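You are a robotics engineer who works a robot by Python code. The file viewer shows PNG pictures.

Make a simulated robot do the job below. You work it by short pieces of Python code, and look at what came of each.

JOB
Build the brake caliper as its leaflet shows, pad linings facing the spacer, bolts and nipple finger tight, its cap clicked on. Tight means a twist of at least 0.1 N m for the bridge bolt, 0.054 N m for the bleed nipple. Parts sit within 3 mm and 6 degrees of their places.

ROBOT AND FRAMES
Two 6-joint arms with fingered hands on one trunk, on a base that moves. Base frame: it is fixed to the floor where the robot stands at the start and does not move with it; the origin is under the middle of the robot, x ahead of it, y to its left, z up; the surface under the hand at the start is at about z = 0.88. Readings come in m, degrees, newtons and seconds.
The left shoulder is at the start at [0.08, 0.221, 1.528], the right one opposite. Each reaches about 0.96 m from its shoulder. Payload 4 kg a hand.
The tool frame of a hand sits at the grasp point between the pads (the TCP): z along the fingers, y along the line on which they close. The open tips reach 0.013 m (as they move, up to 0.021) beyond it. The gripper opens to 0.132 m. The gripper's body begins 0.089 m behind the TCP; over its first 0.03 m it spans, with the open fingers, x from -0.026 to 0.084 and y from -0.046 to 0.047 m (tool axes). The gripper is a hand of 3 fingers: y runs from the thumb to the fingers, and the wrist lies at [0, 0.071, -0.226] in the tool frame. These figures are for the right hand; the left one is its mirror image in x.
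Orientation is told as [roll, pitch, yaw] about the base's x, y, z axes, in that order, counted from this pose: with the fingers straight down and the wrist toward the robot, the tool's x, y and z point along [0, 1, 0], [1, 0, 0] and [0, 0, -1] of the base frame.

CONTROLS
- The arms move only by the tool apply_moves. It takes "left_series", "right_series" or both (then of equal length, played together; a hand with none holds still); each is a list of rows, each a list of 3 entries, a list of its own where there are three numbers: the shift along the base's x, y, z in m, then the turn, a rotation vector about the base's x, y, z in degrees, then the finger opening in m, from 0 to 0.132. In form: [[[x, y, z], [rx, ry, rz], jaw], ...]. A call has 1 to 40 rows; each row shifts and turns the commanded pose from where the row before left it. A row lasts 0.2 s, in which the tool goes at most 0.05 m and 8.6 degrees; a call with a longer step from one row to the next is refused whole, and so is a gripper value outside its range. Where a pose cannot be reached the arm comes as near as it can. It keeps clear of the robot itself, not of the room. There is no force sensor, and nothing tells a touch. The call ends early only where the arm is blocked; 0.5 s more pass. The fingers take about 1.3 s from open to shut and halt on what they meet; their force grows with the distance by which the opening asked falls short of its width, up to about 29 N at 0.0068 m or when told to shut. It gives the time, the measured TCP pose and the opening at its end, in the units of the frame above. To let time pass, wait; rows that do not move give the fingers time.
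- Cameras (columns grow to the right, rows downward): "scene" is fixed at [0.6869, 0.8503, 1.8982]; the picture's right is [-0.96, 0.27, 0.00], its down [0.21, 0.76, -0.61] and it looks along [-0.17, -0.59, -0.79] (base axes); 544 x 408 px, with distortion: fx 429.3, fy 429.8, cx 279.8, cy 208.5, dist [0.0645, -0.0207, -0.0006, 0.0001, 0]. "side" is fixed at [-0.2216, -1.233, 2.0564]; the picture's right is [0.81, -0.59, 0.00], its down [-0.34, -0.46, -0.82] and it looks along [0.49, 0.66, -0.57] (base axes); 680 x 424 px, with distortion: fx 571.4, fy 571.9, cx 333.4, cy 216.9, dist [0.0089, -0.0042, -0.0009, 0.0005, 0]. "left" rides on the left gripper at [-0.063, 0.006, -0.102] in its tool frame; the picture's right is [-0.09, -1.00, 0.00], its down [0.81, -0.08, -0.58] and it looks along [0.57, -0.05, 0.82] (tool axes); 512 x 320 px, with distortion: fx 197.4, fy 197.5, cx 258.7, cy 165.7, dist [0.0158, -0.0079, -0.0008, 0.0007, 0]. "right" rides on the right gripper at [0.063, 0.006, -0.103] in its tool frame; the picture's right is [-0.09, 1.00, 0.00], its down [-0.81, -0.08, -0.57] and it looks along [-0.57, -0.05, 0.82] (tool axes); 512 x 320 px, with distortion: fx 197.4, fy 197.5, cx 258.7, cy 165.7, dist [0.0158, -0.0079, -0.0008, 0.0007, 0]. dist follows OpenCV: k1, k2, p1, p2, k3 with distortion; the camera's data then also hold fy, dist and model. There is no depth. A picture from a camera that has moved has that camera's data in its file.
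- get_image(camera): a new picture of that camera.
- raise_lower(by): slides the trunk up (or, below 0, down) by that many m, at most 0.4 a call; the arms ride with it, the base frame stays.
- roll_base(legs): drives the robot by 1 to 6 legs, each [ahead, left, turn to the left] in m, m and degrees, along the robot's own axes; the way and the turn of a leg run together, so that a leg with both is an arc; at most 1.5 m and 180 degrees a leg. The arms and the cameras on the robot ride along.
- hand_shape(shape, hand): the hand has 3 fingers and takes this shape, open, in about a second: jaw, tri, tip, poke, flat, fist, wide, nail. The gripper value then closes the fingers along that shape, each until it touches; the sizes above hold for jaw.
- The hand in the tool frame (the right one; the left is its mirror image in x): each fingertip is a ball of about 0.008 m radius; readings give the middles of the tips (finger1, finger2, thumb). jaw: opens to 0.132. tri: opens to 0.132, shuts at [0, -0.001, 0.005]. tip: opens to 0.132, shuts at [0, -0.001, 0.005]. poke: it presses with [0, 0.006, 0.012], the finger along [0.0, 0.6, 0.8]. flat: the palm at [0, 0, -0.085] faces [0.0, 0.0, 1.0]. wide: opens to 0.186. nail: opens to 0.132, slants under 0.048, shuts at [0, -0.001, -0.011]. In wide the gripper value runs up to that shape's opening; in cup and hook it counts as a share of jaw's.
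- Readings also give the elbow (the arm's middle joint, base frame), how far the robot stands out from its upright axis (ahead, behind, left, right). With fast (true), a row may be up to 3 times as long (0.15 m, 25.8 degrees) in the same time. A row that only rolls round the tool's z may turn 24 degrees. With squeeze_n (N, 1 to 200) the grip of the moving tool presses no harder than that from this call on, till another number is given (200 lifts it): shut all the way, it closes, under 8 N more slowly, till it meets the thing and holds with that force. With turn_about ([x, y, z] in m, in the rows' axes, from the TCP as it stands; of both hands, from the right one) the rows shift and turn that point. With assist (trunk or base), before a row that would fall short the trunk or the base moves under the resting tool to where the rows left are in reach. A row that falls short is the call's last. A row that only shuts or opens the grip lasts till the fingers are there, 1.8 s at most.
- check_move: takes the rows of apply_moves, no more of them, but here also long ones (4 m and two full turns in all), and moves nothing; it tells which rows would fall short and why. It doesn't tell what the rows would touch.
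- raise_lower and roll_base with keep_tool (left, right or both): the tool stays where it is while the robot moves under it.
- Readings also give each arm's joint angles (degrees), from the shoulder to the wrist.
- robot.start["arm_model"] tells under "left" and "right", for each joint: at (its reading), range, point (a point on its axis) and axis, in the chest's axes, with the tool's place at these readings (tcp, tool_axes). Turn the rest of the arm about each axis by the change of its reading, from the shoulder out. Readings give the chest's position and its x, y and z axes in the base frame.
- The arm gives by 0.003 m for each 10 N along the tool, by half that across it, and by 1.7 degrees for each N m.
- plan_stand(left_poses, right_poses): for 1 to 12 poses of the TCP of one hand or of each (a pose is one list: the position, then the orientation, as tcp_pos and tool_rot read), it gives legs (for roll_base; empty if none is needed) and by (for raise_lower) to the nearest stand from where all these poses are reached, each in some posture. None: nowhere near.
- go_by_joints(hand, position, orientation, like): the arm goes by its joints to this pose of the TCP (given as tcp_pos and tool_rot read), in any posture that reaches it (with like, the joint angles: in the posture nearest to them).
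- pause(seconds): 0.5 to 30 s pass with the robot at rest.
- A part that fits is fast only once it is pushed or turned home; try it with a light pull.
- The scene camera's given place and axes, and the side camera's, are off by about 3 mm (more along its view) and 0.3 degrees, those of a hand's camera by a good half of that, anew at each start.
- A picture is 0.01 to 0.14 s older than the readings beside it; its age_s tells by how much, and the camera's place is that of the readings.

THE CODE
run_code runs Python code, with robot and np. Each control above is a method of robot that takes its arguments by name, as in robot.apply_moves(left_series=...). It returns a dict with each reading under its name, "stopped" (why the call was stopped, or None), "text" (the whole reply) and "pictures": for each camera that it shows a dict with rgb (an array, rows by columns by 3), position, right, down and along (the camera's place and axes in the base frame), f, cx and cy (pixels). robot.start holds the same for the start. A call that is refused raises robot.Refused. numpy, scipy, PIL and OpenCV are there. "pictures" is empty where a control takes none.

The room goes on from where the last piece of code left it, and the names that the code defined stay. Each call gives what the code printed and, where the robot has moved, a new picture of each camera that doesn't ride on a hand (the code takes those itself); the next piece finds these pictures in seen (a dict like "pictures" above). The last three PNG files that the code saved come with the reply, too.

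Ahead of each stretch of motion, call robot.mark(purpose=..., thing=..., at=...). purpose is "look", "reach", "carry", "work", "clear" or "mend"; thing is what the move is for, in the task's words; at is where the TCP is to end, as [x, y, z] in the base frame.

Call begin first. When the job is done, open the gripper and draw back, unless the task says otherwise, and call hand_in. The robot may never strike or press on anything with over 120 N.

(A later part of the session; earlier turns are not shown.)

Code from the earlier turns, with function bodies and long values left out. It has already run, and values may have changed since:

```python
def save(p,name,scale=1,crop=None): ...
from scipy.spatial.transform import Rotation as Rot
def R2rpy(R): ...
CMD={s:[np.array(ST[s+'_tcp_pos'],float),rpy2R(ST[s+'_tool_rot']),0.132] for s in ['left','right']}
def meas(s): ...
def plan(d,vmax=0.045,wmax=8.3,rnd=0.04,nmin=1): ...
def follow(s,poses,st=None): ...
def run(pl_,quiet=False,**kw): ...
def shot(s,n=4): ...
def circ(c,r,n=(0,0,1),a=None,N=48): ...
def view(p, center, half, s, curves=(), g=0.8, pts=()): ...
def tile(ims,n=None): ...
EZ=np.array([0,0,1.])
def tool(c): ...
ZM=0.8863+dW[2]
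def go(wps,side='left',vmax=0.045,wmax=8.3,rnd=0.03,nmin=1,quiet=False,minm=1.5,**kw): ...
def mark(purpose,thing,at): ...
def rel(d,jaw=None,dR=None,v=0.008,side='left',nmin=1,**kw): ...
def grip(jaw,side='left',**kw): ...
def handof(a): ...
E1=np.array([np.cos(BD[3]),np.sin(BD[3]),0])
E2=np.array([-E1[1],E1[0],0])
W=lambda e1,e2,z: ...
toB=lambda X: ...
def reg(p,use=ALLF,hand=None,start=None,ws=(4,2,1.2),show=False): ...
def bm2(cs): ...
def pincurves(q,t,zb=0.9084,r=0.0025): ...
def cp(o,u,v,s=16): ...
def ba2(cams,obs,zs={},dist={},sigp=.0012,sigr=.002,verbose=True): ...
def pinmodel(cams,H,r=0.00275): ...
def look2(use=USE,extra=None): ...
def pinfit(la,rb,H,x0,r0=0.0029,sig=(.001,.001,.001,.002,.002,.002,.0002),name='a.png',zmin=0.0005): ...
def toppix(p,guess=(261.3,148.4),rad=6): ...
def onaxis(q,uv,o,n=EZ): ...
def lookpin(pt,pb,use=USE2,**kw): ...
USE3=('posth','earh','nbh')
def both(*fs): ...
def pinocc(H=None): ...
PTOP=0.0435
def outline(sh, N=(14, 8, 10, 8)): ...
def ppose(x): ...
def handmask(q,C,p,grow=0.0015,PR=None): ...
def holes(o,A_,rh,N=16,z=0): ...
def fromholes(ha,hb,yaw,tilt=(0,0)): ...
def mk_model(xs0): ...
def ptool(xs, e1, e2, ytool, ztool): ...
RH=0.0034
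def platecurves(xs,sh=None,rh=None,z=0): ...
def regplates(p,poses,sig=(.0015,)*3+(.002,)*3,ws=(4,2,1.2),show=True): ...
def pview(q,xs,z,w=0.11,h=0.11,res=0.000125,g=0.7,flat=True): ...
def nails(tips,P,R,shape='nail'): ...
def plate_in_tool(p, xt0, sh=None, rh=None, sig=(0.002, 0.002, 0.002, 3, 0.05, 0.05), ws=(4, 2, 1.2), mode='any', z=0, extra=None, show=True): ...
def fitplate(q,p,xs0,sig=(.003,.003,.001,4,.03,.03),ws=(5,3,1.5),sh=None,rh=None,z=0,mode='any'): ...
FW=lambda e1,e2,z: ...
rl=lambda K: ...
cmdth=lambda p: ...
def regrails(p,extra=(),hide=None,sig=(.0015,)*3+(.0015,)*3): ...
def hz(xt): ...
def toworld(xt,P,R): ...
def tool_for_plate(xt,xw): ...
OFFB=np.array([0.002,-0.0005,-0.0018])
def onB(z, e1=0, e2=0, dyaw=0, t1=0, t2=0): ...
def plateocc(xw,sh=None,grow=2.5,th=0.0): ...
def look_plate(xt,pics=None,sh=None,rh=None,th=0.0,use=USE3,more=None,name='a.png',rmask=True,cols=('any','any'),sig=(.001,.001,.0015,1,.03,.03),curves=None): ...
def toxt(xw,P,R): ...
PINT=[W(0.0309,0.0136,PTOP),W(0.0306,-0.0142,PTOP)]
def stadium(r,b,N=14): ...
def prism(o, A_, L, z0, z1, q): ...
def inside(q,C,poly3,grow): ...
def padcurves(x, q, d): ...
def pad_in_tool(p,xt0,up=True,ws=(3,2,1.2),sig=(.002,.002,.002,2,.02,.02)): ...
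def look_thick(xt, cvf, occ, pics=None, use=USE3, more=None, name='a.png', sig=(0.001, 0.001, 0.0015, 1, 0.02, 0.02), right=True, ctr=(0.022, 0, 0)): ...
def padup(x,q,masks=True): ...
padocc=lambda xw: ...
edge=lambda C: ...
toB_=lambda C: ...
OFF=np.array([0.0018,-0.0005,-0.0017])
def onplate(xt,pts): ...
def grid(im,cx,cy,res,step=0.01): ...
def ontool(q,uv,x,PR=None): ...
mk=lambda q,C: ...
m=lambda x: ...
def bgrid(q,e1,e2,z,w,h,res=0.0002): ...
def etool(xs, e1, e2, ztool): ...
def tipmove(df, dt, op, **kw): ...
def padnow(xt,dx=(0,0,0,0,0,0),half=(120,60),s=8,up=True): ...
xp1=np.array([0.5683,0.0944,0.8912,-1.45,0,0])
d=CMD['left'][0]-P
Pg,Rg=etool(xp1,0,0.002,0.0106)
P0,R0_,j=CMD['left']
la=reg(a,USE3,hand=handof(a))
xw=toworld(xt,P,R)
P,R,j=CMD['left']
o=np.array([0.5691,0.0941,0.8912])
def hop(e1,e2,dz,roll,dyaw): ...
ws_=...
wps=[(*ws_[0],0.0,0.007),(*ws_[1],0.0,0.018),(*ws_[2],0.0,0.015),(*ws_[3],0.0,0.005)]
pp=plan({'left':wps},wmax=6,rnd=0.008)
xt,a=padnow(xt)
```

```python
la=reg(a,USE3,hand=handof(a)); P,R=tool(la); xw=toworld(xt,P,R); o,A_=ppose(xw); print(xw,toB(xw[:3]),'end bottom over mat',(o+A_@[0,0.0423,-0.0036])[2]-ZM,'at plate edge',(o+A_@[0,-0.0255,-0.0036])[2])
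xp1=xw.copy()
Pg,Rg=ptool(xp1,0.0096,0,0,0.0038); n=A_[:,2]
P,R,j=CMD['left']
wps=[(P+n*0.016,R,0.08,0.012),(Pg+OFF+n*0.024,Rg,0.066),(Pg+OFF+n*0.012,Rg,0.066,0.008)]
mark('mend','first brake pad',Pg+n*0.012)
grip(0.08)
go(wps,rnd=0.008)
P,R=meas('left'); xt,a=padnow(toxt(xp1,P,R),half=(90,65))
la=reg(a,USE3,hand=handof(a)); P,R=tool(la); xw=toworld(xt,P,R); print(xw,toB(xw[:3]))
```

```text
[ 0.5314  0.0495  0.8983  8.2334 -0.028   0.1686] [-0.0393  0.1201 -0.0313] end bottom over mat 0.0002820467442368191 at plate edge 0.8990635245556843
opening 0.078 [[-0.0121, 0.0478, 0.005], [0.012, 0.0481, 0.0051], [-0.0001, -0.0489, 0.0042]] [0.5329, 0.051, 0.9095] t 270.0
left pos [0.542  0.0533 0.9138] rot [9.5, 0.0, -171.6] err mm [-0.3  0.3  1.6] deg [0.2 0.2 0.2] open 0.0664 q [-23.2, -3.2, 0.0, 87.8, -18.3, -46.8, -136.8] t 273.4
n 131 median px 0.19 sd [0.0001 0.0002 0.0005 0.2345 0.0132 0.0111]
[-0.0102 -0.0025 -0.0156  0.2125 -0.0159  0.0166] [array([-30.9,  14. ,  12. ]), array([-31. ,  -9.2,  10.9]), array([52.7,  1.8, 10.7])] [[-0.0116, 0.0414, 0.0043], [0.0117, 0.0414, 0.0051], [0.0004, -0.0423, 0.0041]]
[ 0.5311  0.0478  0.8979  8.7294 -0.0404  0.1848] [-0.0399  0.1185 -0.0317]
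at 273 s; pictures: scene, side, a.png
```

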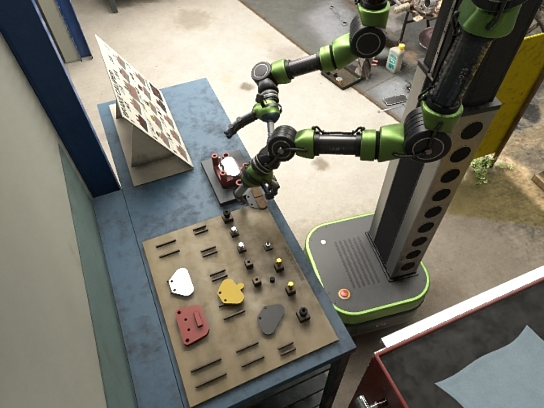

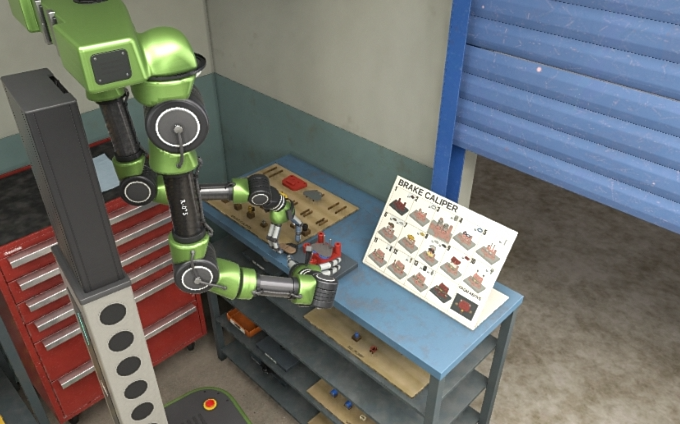

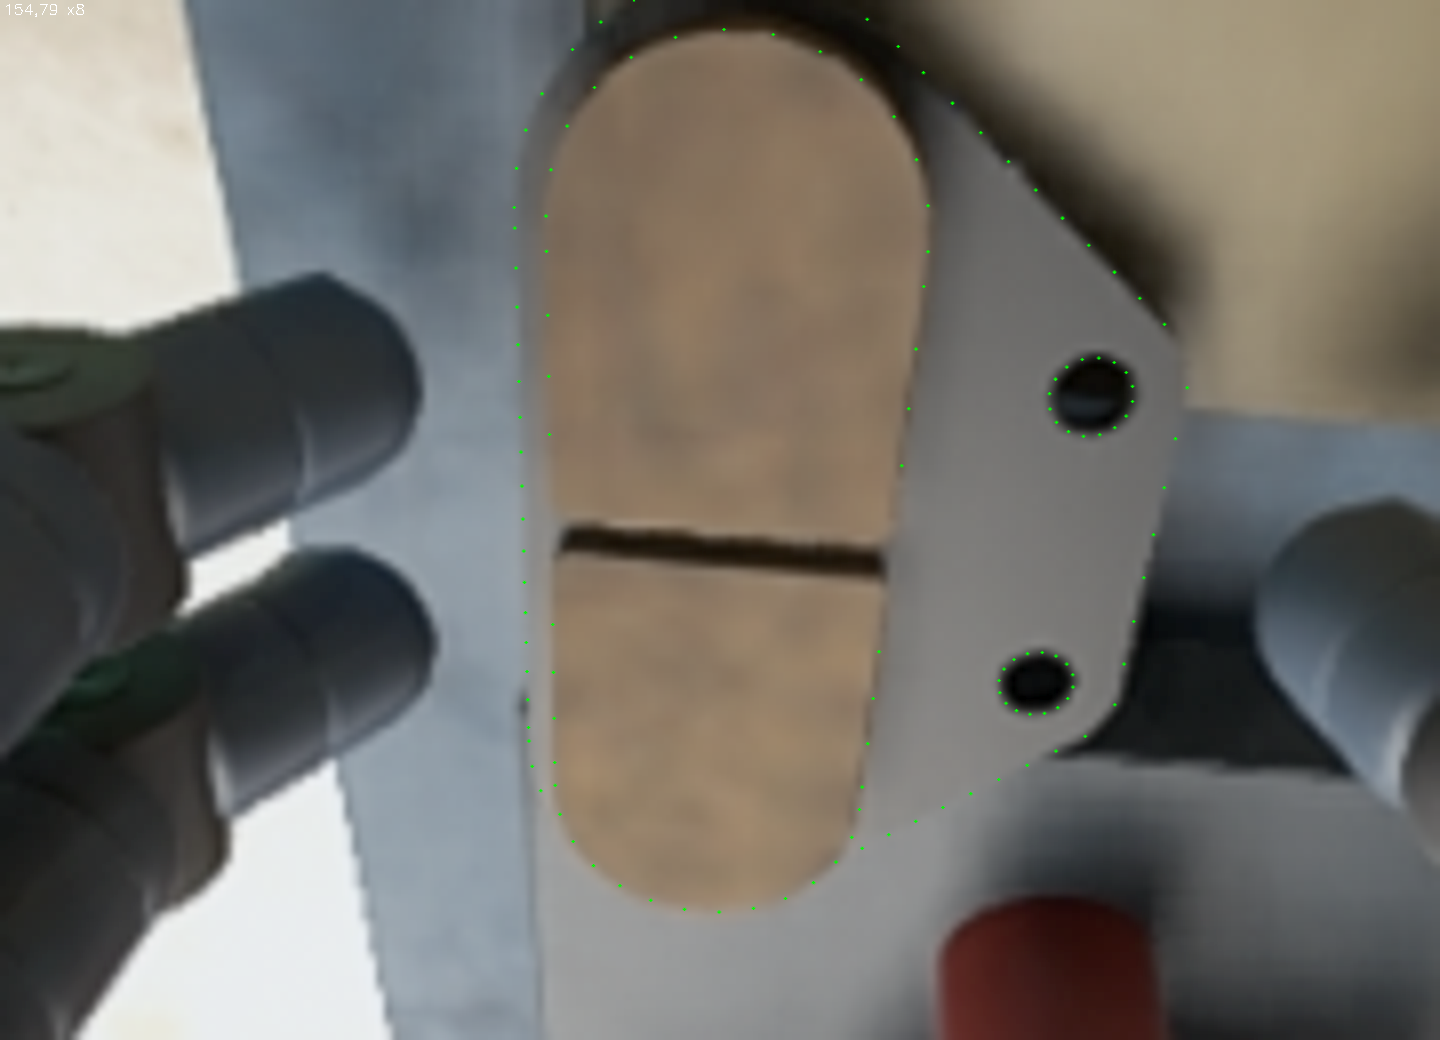

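```python
P,R,j=CMD['left']; d=R@np.array([0.0023,0,0.0122])
mark('reach','first brake pad',P+d)
rel(d,v=0.007)
xt,a=padnow(xt,(0,0.0023,0.012,0,0,0),half=(90,65))
```

```text
left pos [0.5412 0.0491 0.9023] rot [9.5, -0.1, -171.5] err mm [-1.8  0.4  1.7] deg [0.2 0.3 0.3] open 0.0664 q [-23.9, -2.5, 0.0, 85.0, -19.4, -45.1, -135.0] t 274.3
n 125 median px 0.19 sd [0.0001 0.0002 0.0004 0.2362 0.0131 0.01  ]
[-0.0099 -0.0003 -0.0031  0.1625 -0.0155  0.0157] [array([-31.5,  12. ,  -0.6]), array([-31.6, -11.3,  -1.7]), array([52.1, -0.3, -1.8])] [[-0.0116, 0.0414, 0.0043], [0.0117, 0.0414, 0.0051], [0.0004, -0.0423, 0.0041]]
at 274 s; pictures: scene, side, a.png
```

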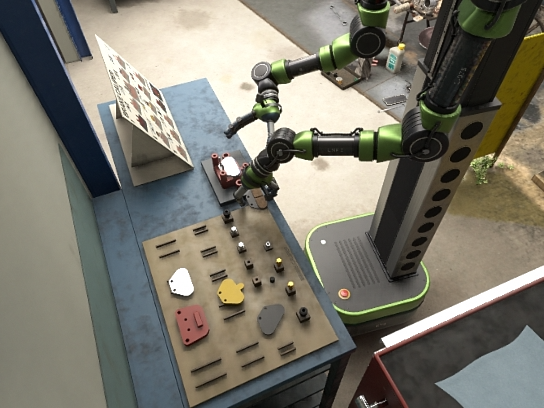

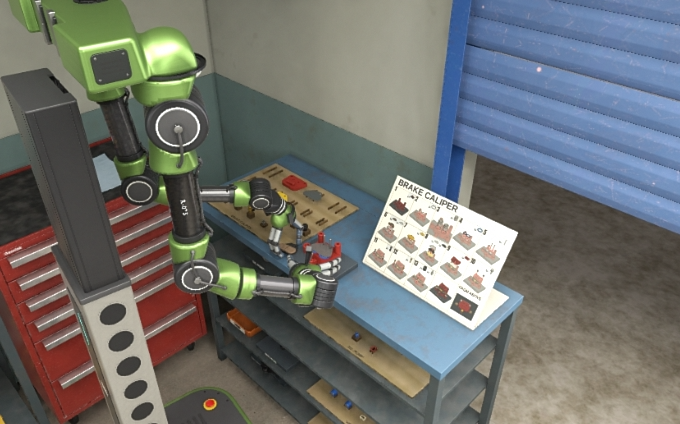

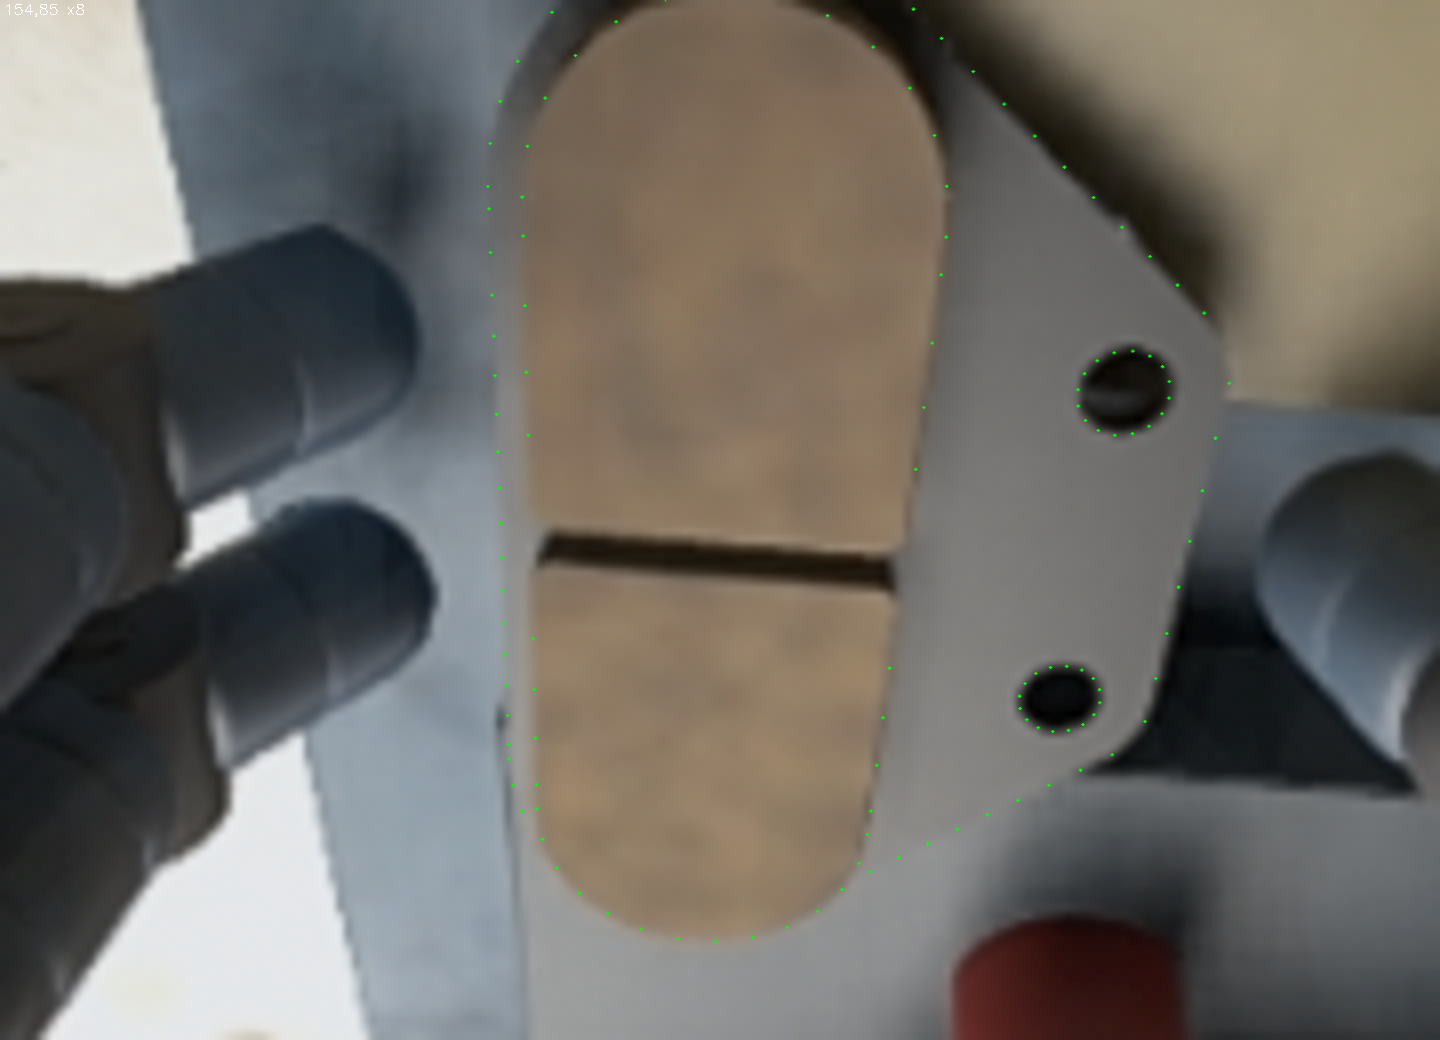

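```python
grip(0.0,squeeze_n=12)
xt,a=padnow(xt,half=(90,65)); xA=xt.copy()
P,R,j=CMD['left']; mark('carry','first brake pad',W(0.0096,0,0.055))
rel([0,0,0.010],dR=4*E1,v=0.005)
xt,a=padnow(xt,half=(90,65)); print('slip',xt-xA)
```

```text
opening 0.0487 [[-0.0117, 0.0316, 0.0047], [0.012, 0.0325, 0.0047], [-0.0001, -0.0321, 0.0043]] [0.5413, 0.049, 0.9022] t 275.7
n 105 median px 0.19 sd [0.0001 0.0002 0.0005 0.2499 0.0129 0.0103]
[-0.0103  0.     -0.0028  0.1919 -0.0231  0.0169] [array([-21.3,  11.8,  -1.2]), array([-22.3, -11.9,  -1.5]), array([42.4, -0. , -2.4])] [[-0.0117, 0.0316, 0.0047], [0.012, 0.0325, 0.0047], [-0.0001, -0.0321, 0.0043]]
left pos [0.5426 0.0486 0.9122] rot [5.8, 0.0, -171.5] err mm [-0.4 -0.1  1.6] deg [-0.1  0.2  0.3] open 0.0487 q [-25.9, -1.6, 0.0, 86.2, -23.1, -49.9, -134.0] t 276.7
n 96 median px 0.16 sd [0.0001 0.0002 0.0005 0.2541 0.0126 0.0102]
[-0.0102 -0.0001 -0.0032  0.2508 -0.0254  0.0217] [array([-21.3,  12. ,  -0.7]), array([-22.3, -11.7,  -1.2]), array([42.3,  0.1, -2.2])] [[-0.0117, 0.0316, 0.0047], [0.012, 0.0325, 0.0047], [-0.0001, -0.0321, 0.0043]]
slip [ 0.0001 -0.0001 -0.0003  0.0589 -0.0023  0.0048]
at 277 s; pictures: scene, side, a.png
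```

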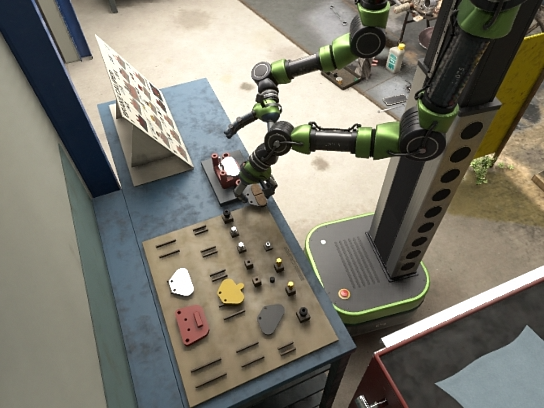

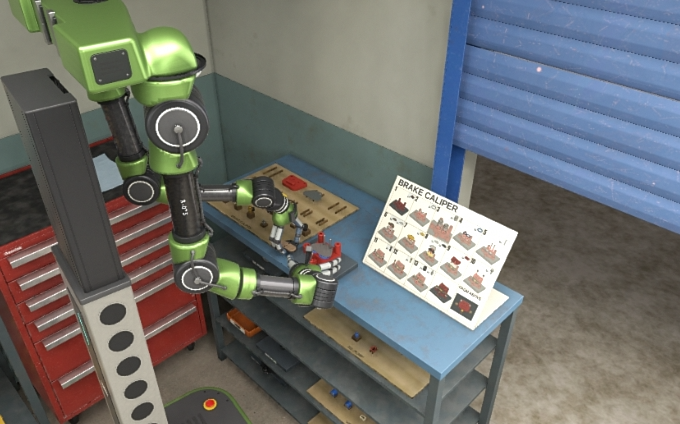

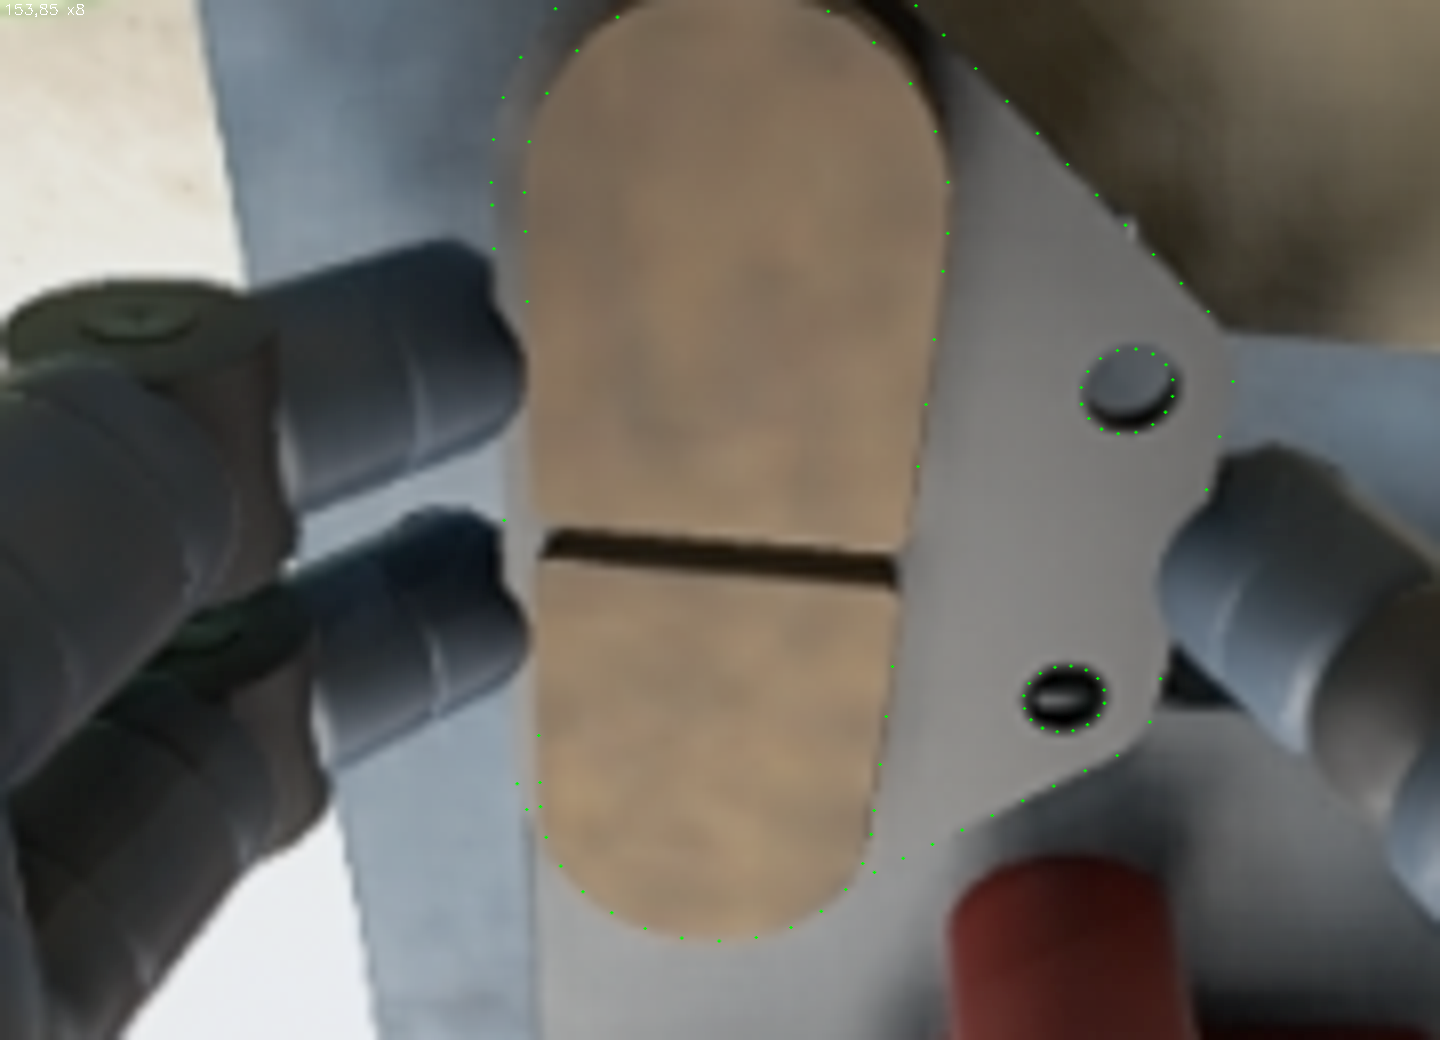

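```python
print(PTOP,[toB(c)*1e3 for c in PINT])
xh=onB(PTOP+0.0035+0.007,e1=0.0017,e2=-0.0003); Ph,Rh=tool_for_plate(xt,xh); print(Ph,R2rpy(Rh))
P,R,j=CMD['left']
wps=[(P+[0,0,0.045],Rh,0.0,0.018),(Ph+OFFB+E2*0.085-E1*0.02+EZ*0.006,Rh,0.0,0.028),(Ph+OFFB+EZ*0.006+E2*0.01,Rh,0.0,0.028),(Ph+OFFB,Rh,0.0,0.008)]
mark('carry','first brake pad',W(0.0096,0,0.015))
go(wps,rnd=0.02)
xA=xt.copy(); xt,a=padnow(xt,half=(90,65)); print('slip',xt-xA)
xw,P,R,la,rb=look_thick(xt,padup,padocc,pics=(a,shot('right',8)),name='b.png')
```

```text
0.0435 [array([30.9, 13.6, 43.5]), array([ 30.6, -14.2,  43.5])]
[ 0.5998 -0.0621  0.9865] [  -1.2412   -1.4534 -171.8333]
left pos [ 0.6003 -0.0625  0.9867] rot [-1.3, -1.8, -171.8] err mm [-1.5  0.1  2. ] deg [0.  0.4 0. ] open 0.0487 q [-36.9, 17.9, 0.0, 74.6, -29.4, -66.9, -129.9] t 279.4
n 105 median px 0.19 sd [0.0001 0.0002 0.0005 0.2408 0.013  0.0114]
[-0.0102  0.0001 -0.0029  0.0562 -0.0212  0.0181] [array([-21.4,  11.6,  -1.1]), array([-22.4, -12.1,  -1.5]), array([42.2, -0. , -2.3])] [[-0.0117, 0.0316, 0.0047], [0.012, 0.0325, 0.0047], [-0.0001, -0.0321, 0.0043]]
slip [ 0.0001  0.0003  0.0003 -0.1946  0.0042 -0.0036]
n 145 median px 0.19 sd [0.0001 0.0001 0.0003 0.2413 0.0067 0.0089]
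holes [array([29.8137, 14.5305, 54.7966]), array([ 29.8854, -13.4629,  54.1957])] yaw 0.18 tilt [ 0.0253 -0.0214  0.9994] pred [29.9509 -0.1407 53.3936] -0.11 corr [-0.5365 -2.243   0.3682 -0.5859 -2.196  -2.6357] [ 0.6725 -0.4803  0.054   0.8596  0.1298 -0.2297]
at 279 s; pictures: scene, side, a.png, b.png
```

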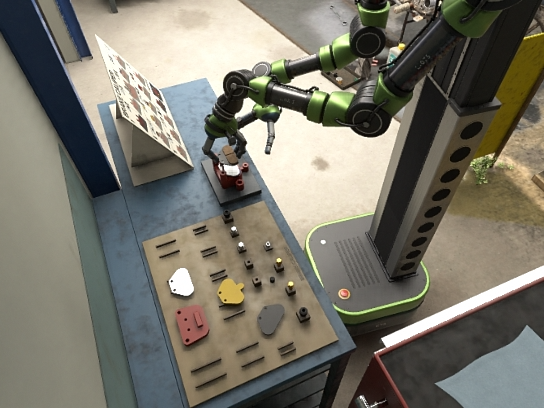

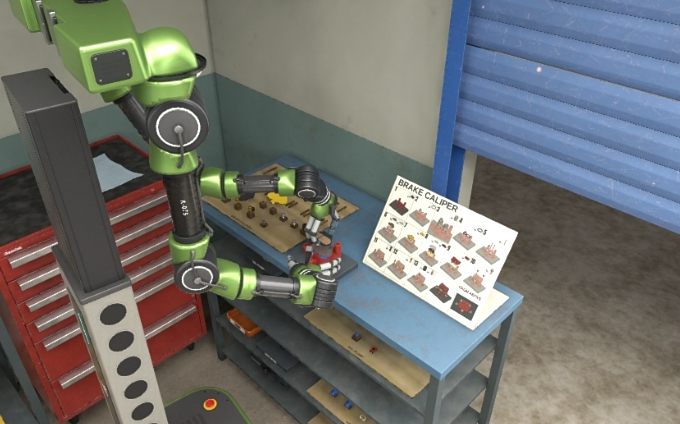

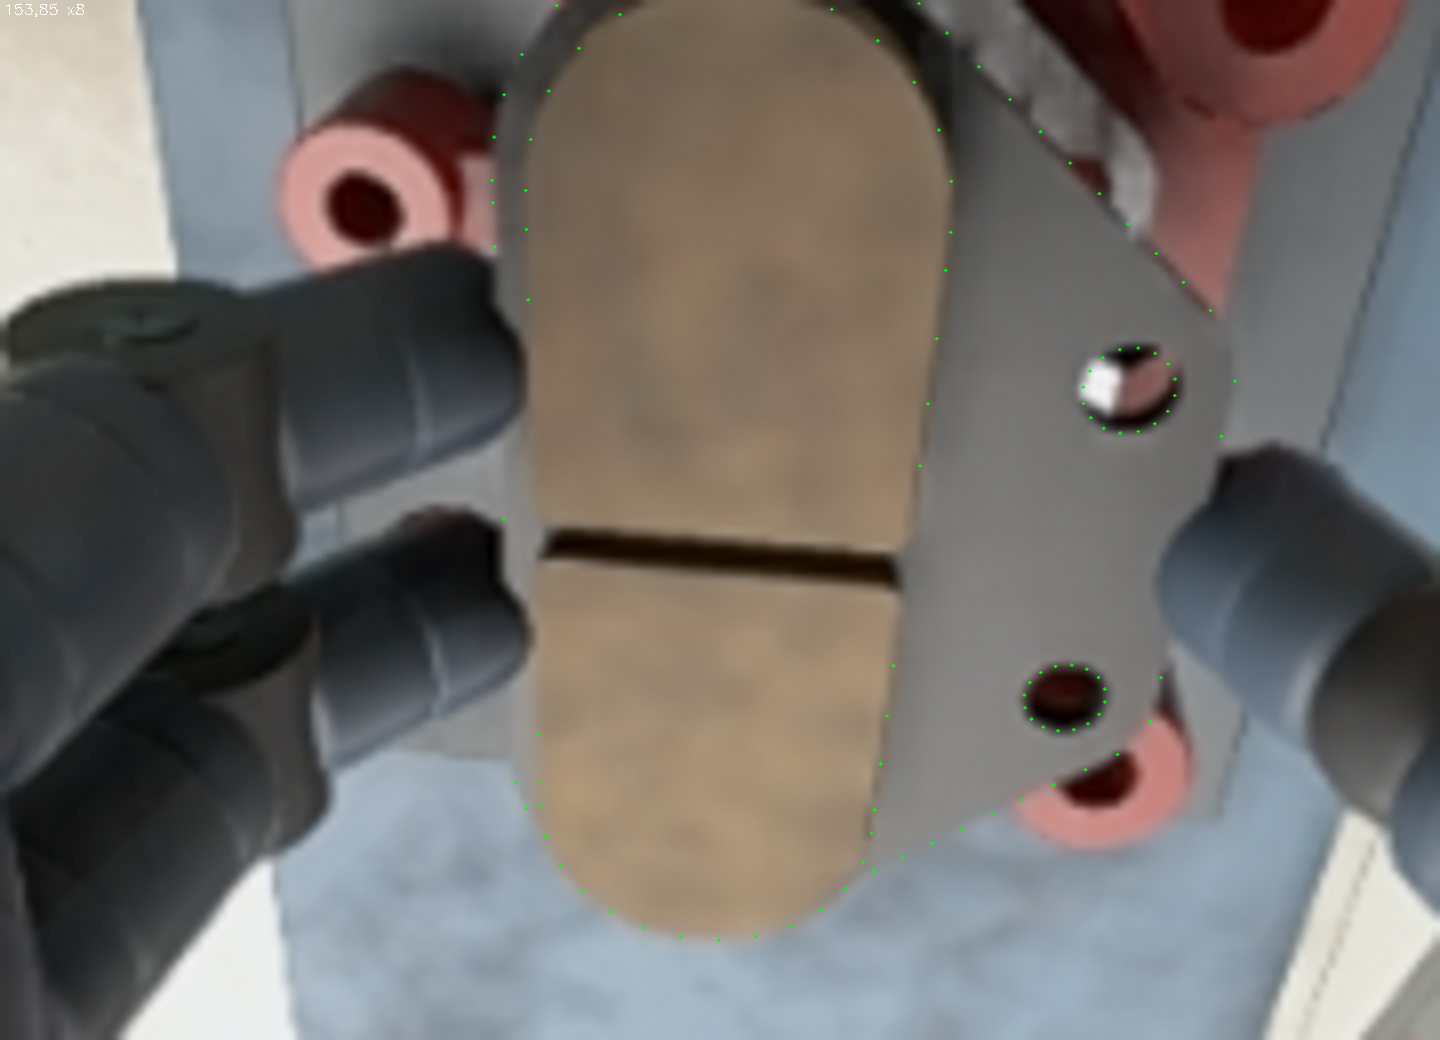

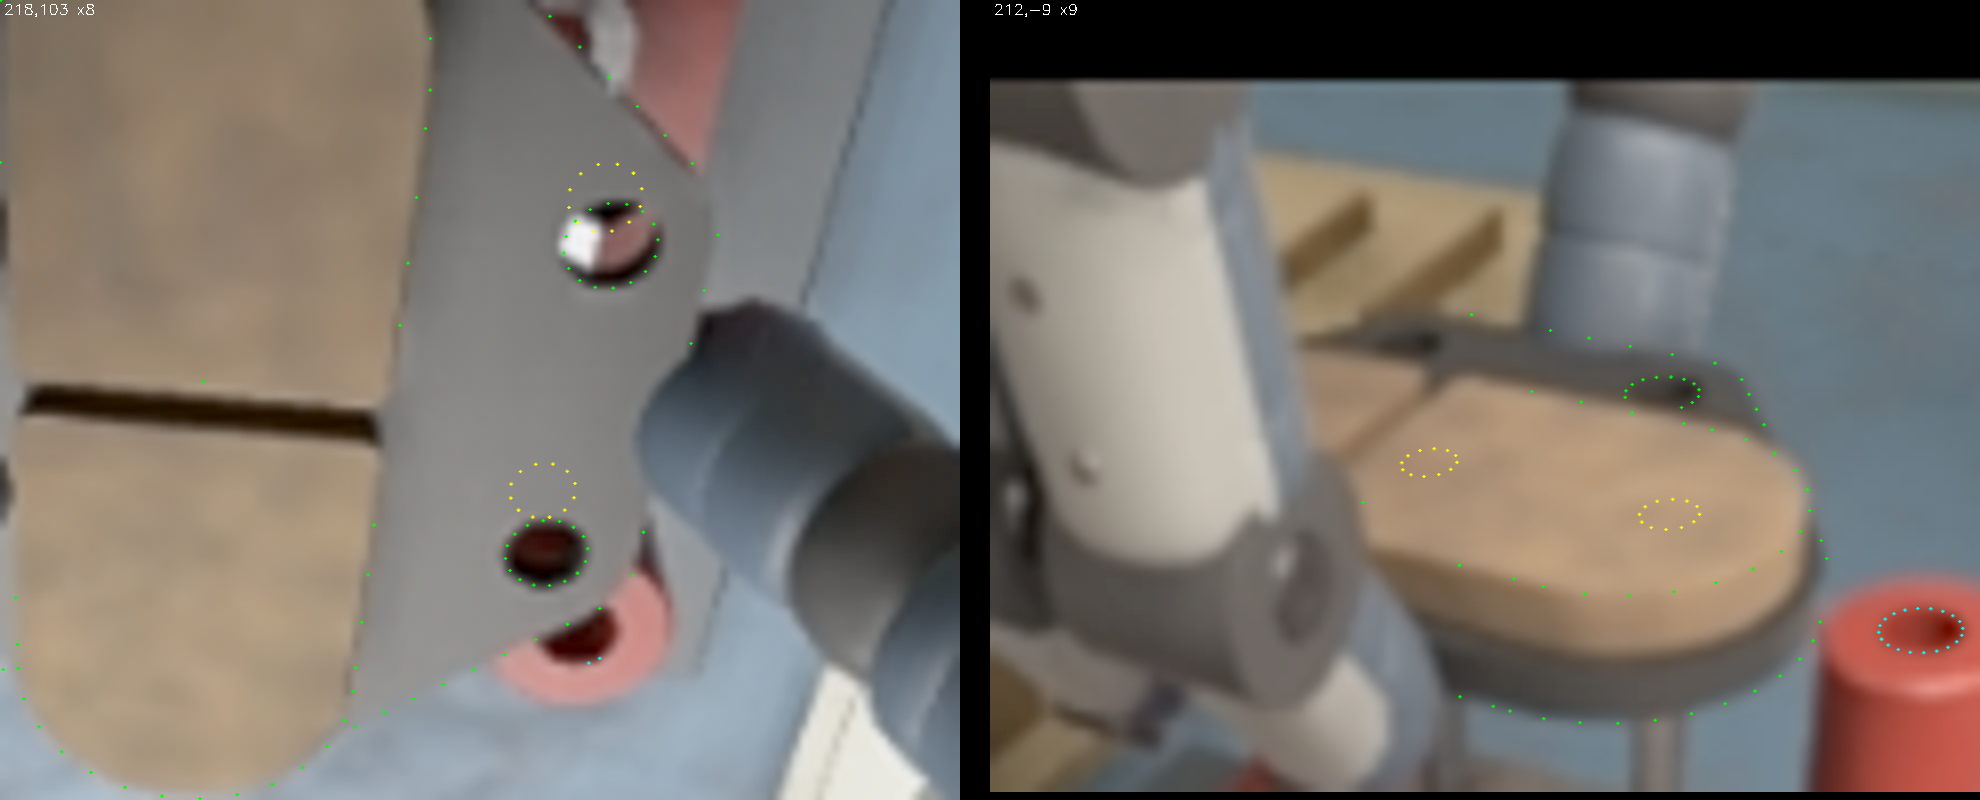

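```python
def shift_plate(xw,xg,v=0.004,**kw):
    # move the hand so that the held plate goes from pose xw to pose xg
    o,A_=ppose(xw); o2,A2_=ppose(xg); dR=A2_@A_.T; Pc,Rc,j=CMD['left']; Pm=meas('left')[0]
    return go([(Pc+(o2+dR@(Pm-o)-Pm),dR@Rc,j,v)],minm=0.5,**kw)
xt=toxt(xw,P,R); print(xt)
xg=onB(PTOP+0.0036+0.0012,e1=0.0017,e2=-0.0001,dyaw=-0.2,t1=0.005,t2=-0.003)
shift_plate(xw,xg)
xw,P,R,la,rb=look_thick(xt,padup,padocc,name='b.png')
o,A_=ppose(xw)
save(tile([view(la,o+A_@[0.029,s*0.014,0],14,30,[circ(c,0.0029,N=24),holes(o,A_,RH)[k]],g=0.6) for k,(s,c) in enumerate(zip((1,-1),PINT))]),'a.png')
```

```text
[-0.0103  0.0007 -0.0014  0.3259 -0.0054 -0.0009]
left pos [ 0.6013 -0.0633  0.9803] rot [-0.2, -0.3, -172.4] err mm [-1.4 -0.3  2.1] deg [ 0.   0.  -0.2] open 0.0487 q [-36.8, 16.8, 0.0, 74.8, -29.9, -64.4, -129.0] t 280.3
n 154 median px 0.22 sd [0.0001 0.0001 0.0003 0.2567 0.0072 0.0093]
holes [array([31.2024, 14.2439, 48.8573]), array([ 30.9294, -13.7547,  48.8865])] yaw -0.56 tilt [0.003 0.001 1.   ] pred [31.0025  0.4122 49.0106] -0.42 corr [-0.4619 -0.9506 -0.0063 -1.8436 -2.1607 -0.7699] [ 0.7092 -0.4819  0.0215  0.7589 -0.0484  0.1182]
at 280 s; pictures: scene, side, b.png, a.png
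```

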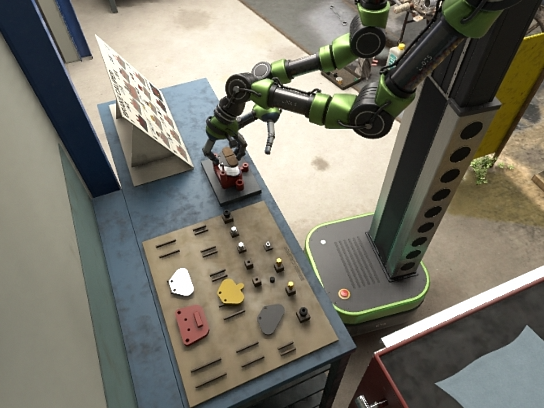

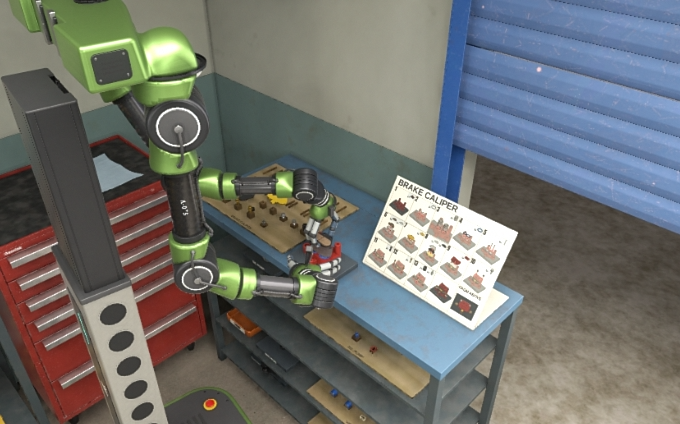

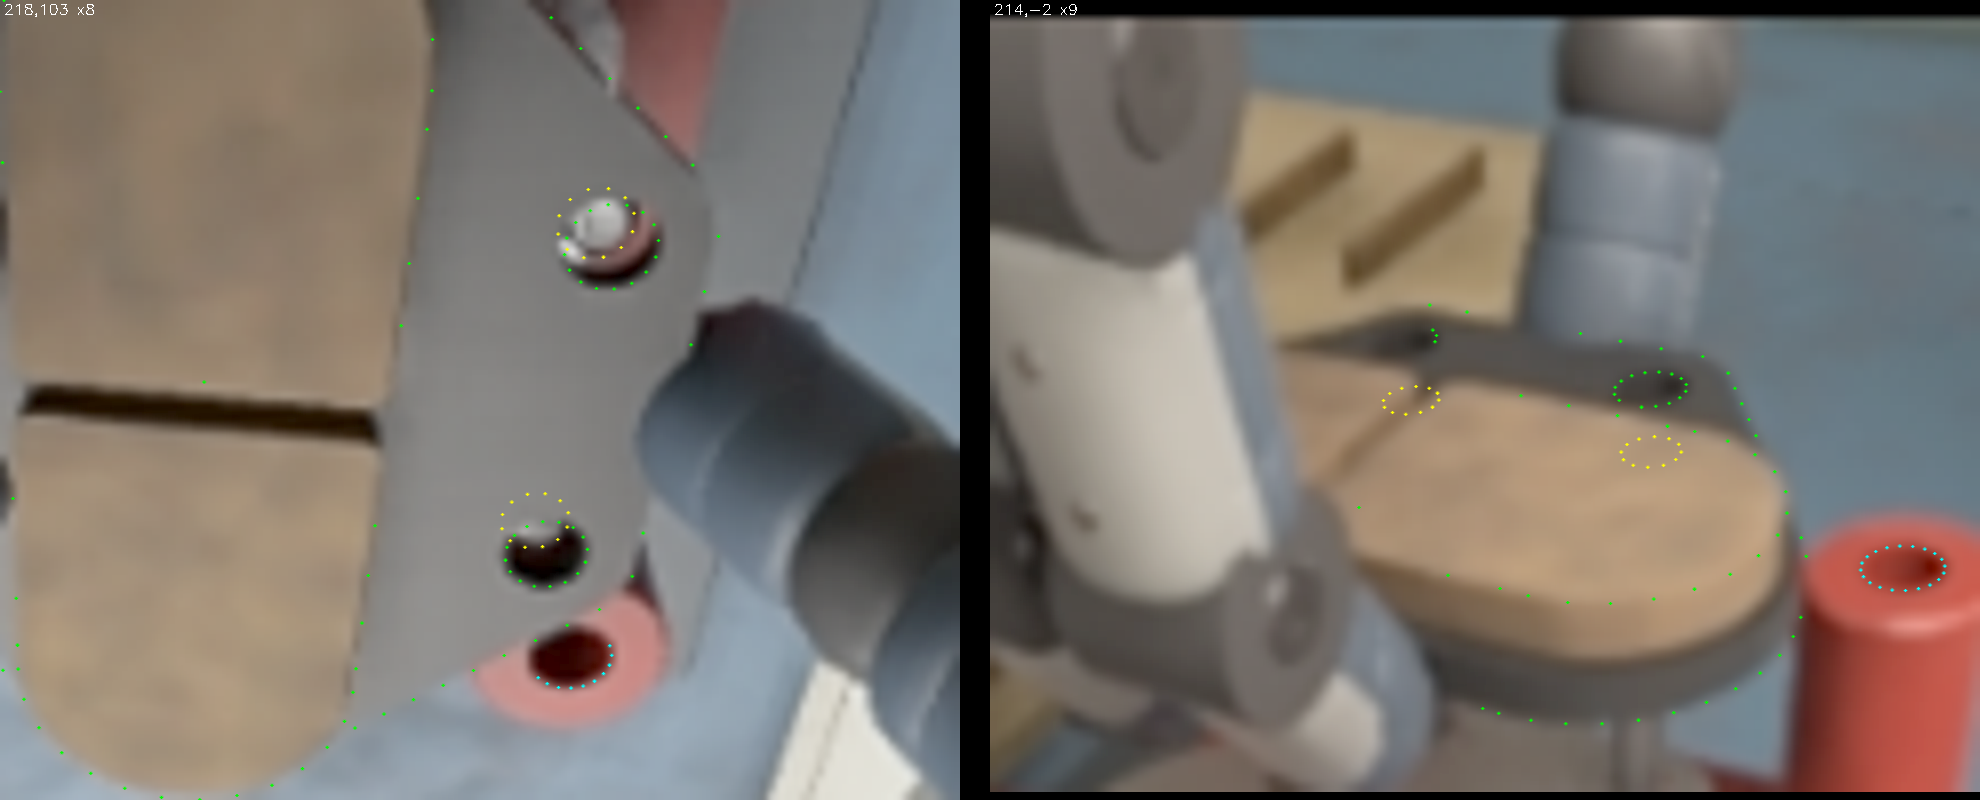

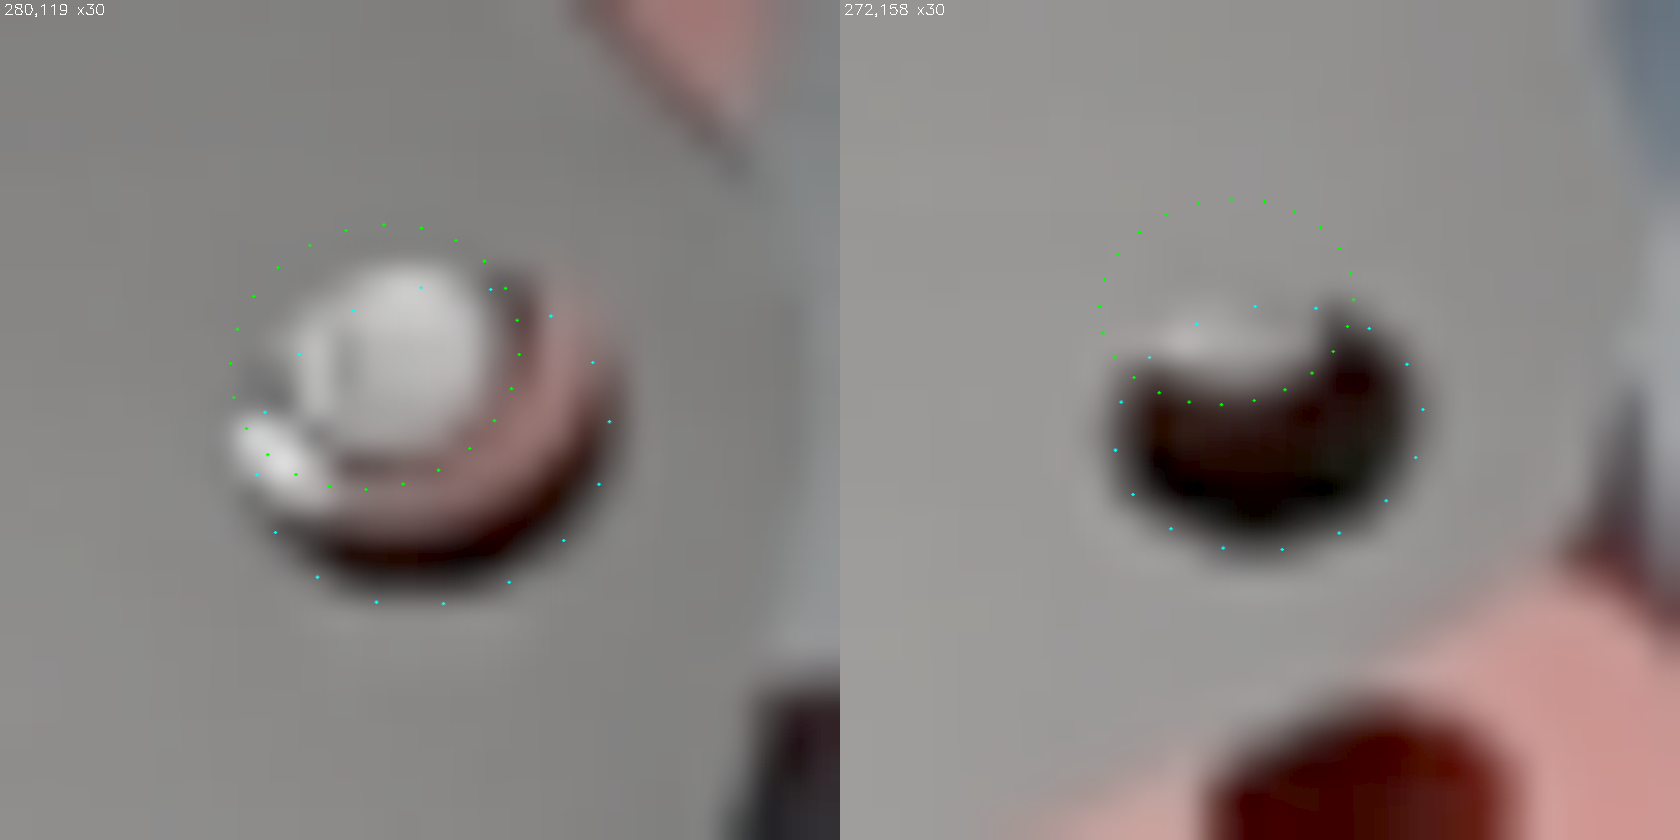

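```python
P0,R0_,j=CMD['left']
go([(P0-E2*0.0005-EZ*0.001,R0_,j,0.002),(P0-E2*0.0005-EZ*0.009,R0_,j,0.003)],rnd=0.0005,minm=0)
xA=xt.copy(); xw,P,R,la,rb=look_thick(xt,padup,padocc,name='b.png'); print(toxt(xw,P,R)-xA)
```

```text
left pos [ 0.6007 -0.0627  0.9714] rot [-0.2, -0.3, -172.4] err mm [-2.   0.8  2.2] deg [ 0.   0.  -0.2] open 0.0487 q [-36.9, 17.0, 0.0, 72.9, -30.4, -62.9, -127.9] t 281.6
n 133 median px 0.19 sd [0.0001 0.0001 0.0003 0.253  0.0082 0.0086]
holes [array([30.7303, 14.0584, 39.0114]), array([ 30.5748, -13.9398,  38.7358])] yaw -0.32 tilt [ 0.0035 -0.0099  0.9999] pred [30.6862 -0.0126 38.8179] -0.32 corr [-1.0607 -0.6747  0.4849 -1.8473  0.3589 -0.5029] [ 0.6941 -0.3806 -0.0238  0.8959 -0.1928 -0.1182]
[-0.      0.0001  0.0001  0.0052  0.0031 -0.0066]
at 282 s; pictures: scene, side, b.png
```

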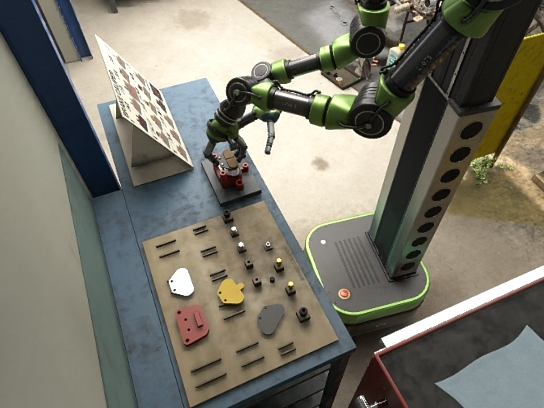

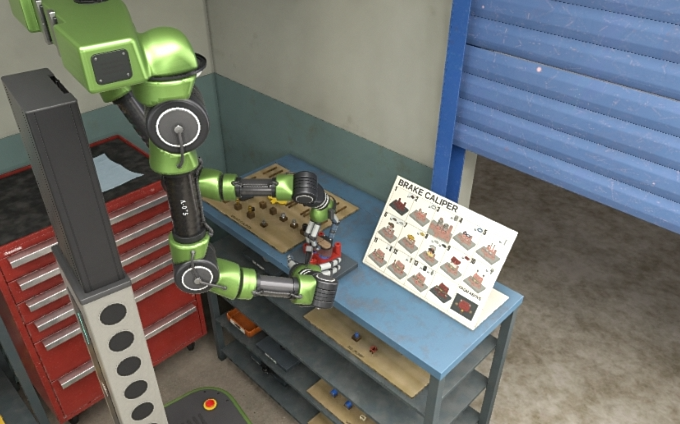

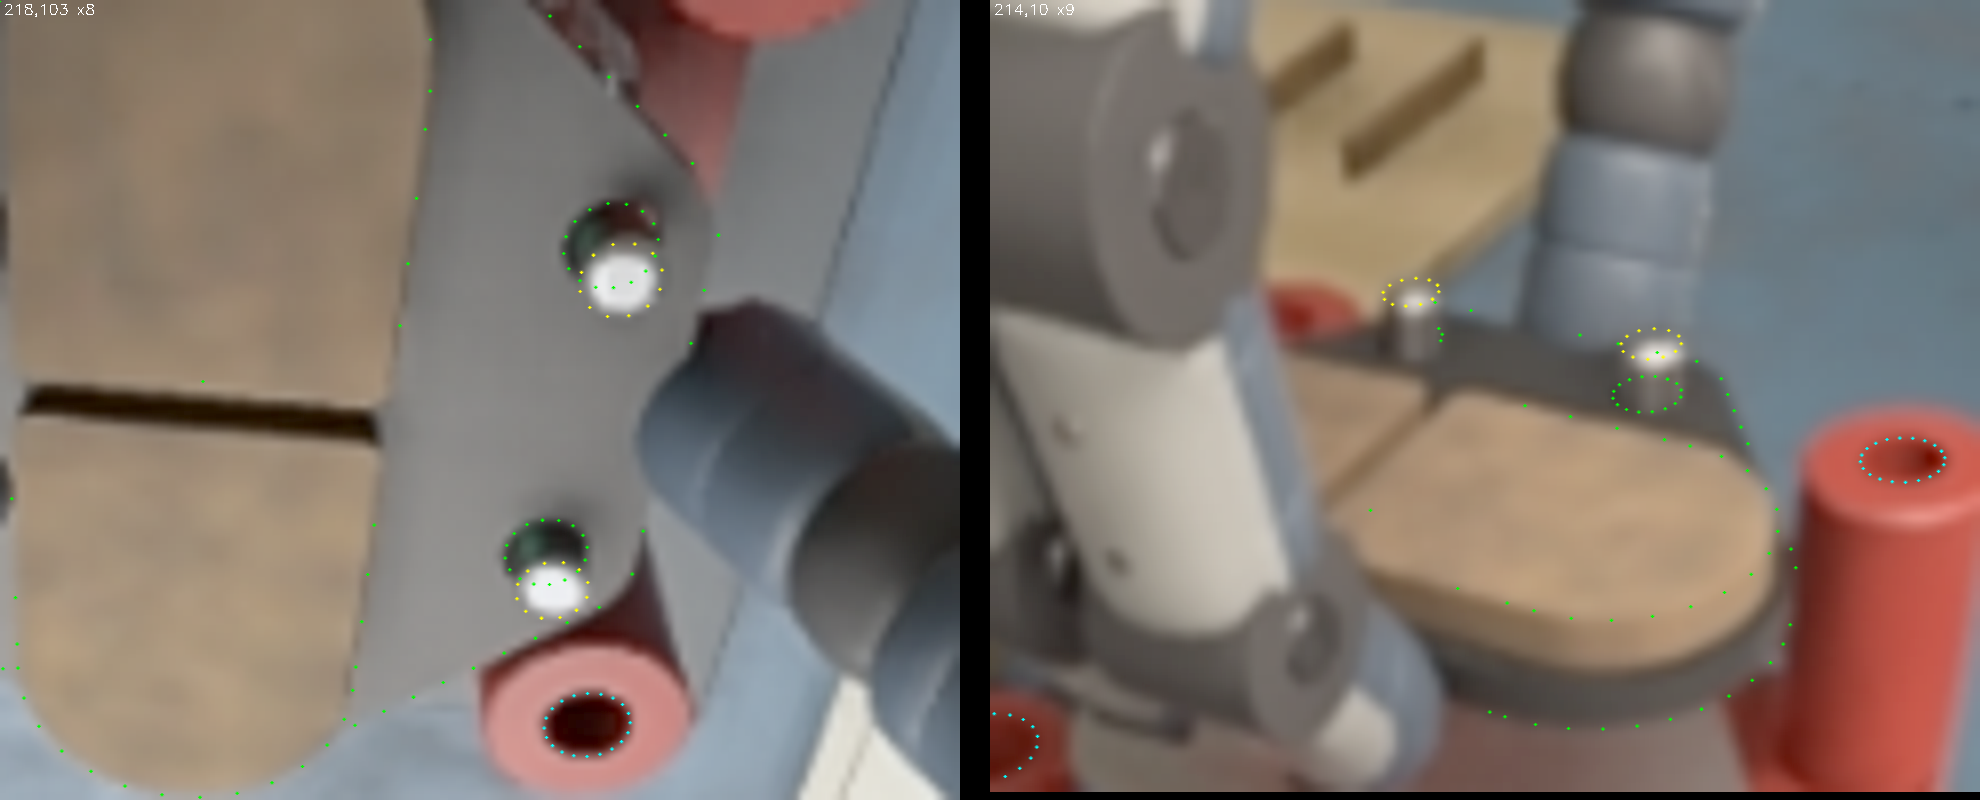

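```python
P0,R0_,j=CMD['left']
go([(P0-E1*0.0014-EZ*0.007,R0_,j,0.005),(P0-E1*0.0016-EZ*0.0255,R0_,j,0.008)],rnd=0.002,minm=0)
xw,P,R,la,rb=look_thick(xt,padup,padocc,name='b.png',ctr=(0.01,0,0)); print(toxt(xw,P,R)-xA)
save(view(rb,W(0,0,0.01),(70,50),12,g=0.7),'a.png')
```

```text
left pos [ 0.5982 -0.0631  0.9457] rot [-0.1, -0.3, -172.4] err mm [-3.   0.6  2. ] deg [-0.1  0.  -0.2] open 0.0486 q [-37.0, 17.5, 0.0, 68.1, -31.7, -59.2, -125.2] t 283.0
n 138 median px 0.23 sd [0.0001 0.0002 0.0003 0.2627 0.0104 0.0091]
holes [array([28.9057, 13.5756, 14.4248]), array([ 28.7838, -14.4239,  14.3158])] yaw -0.25 tilt [ 0.0009 -0.0039  1.    ] pred [28.9026 -0.5861 14.3041] -0.42 corr [-0.3101 -1.9723  0.768  -0.7864  0.0999 -0.7529] [ 0.4851 -0.5942 -0.0416 -0.2245  0.6655 -0.2675]
[-0.0001  0.0001  0.0001  0.168   0.0022 -0.0011]
at 283 s; pictures: scene, side, b.png, a.png
```

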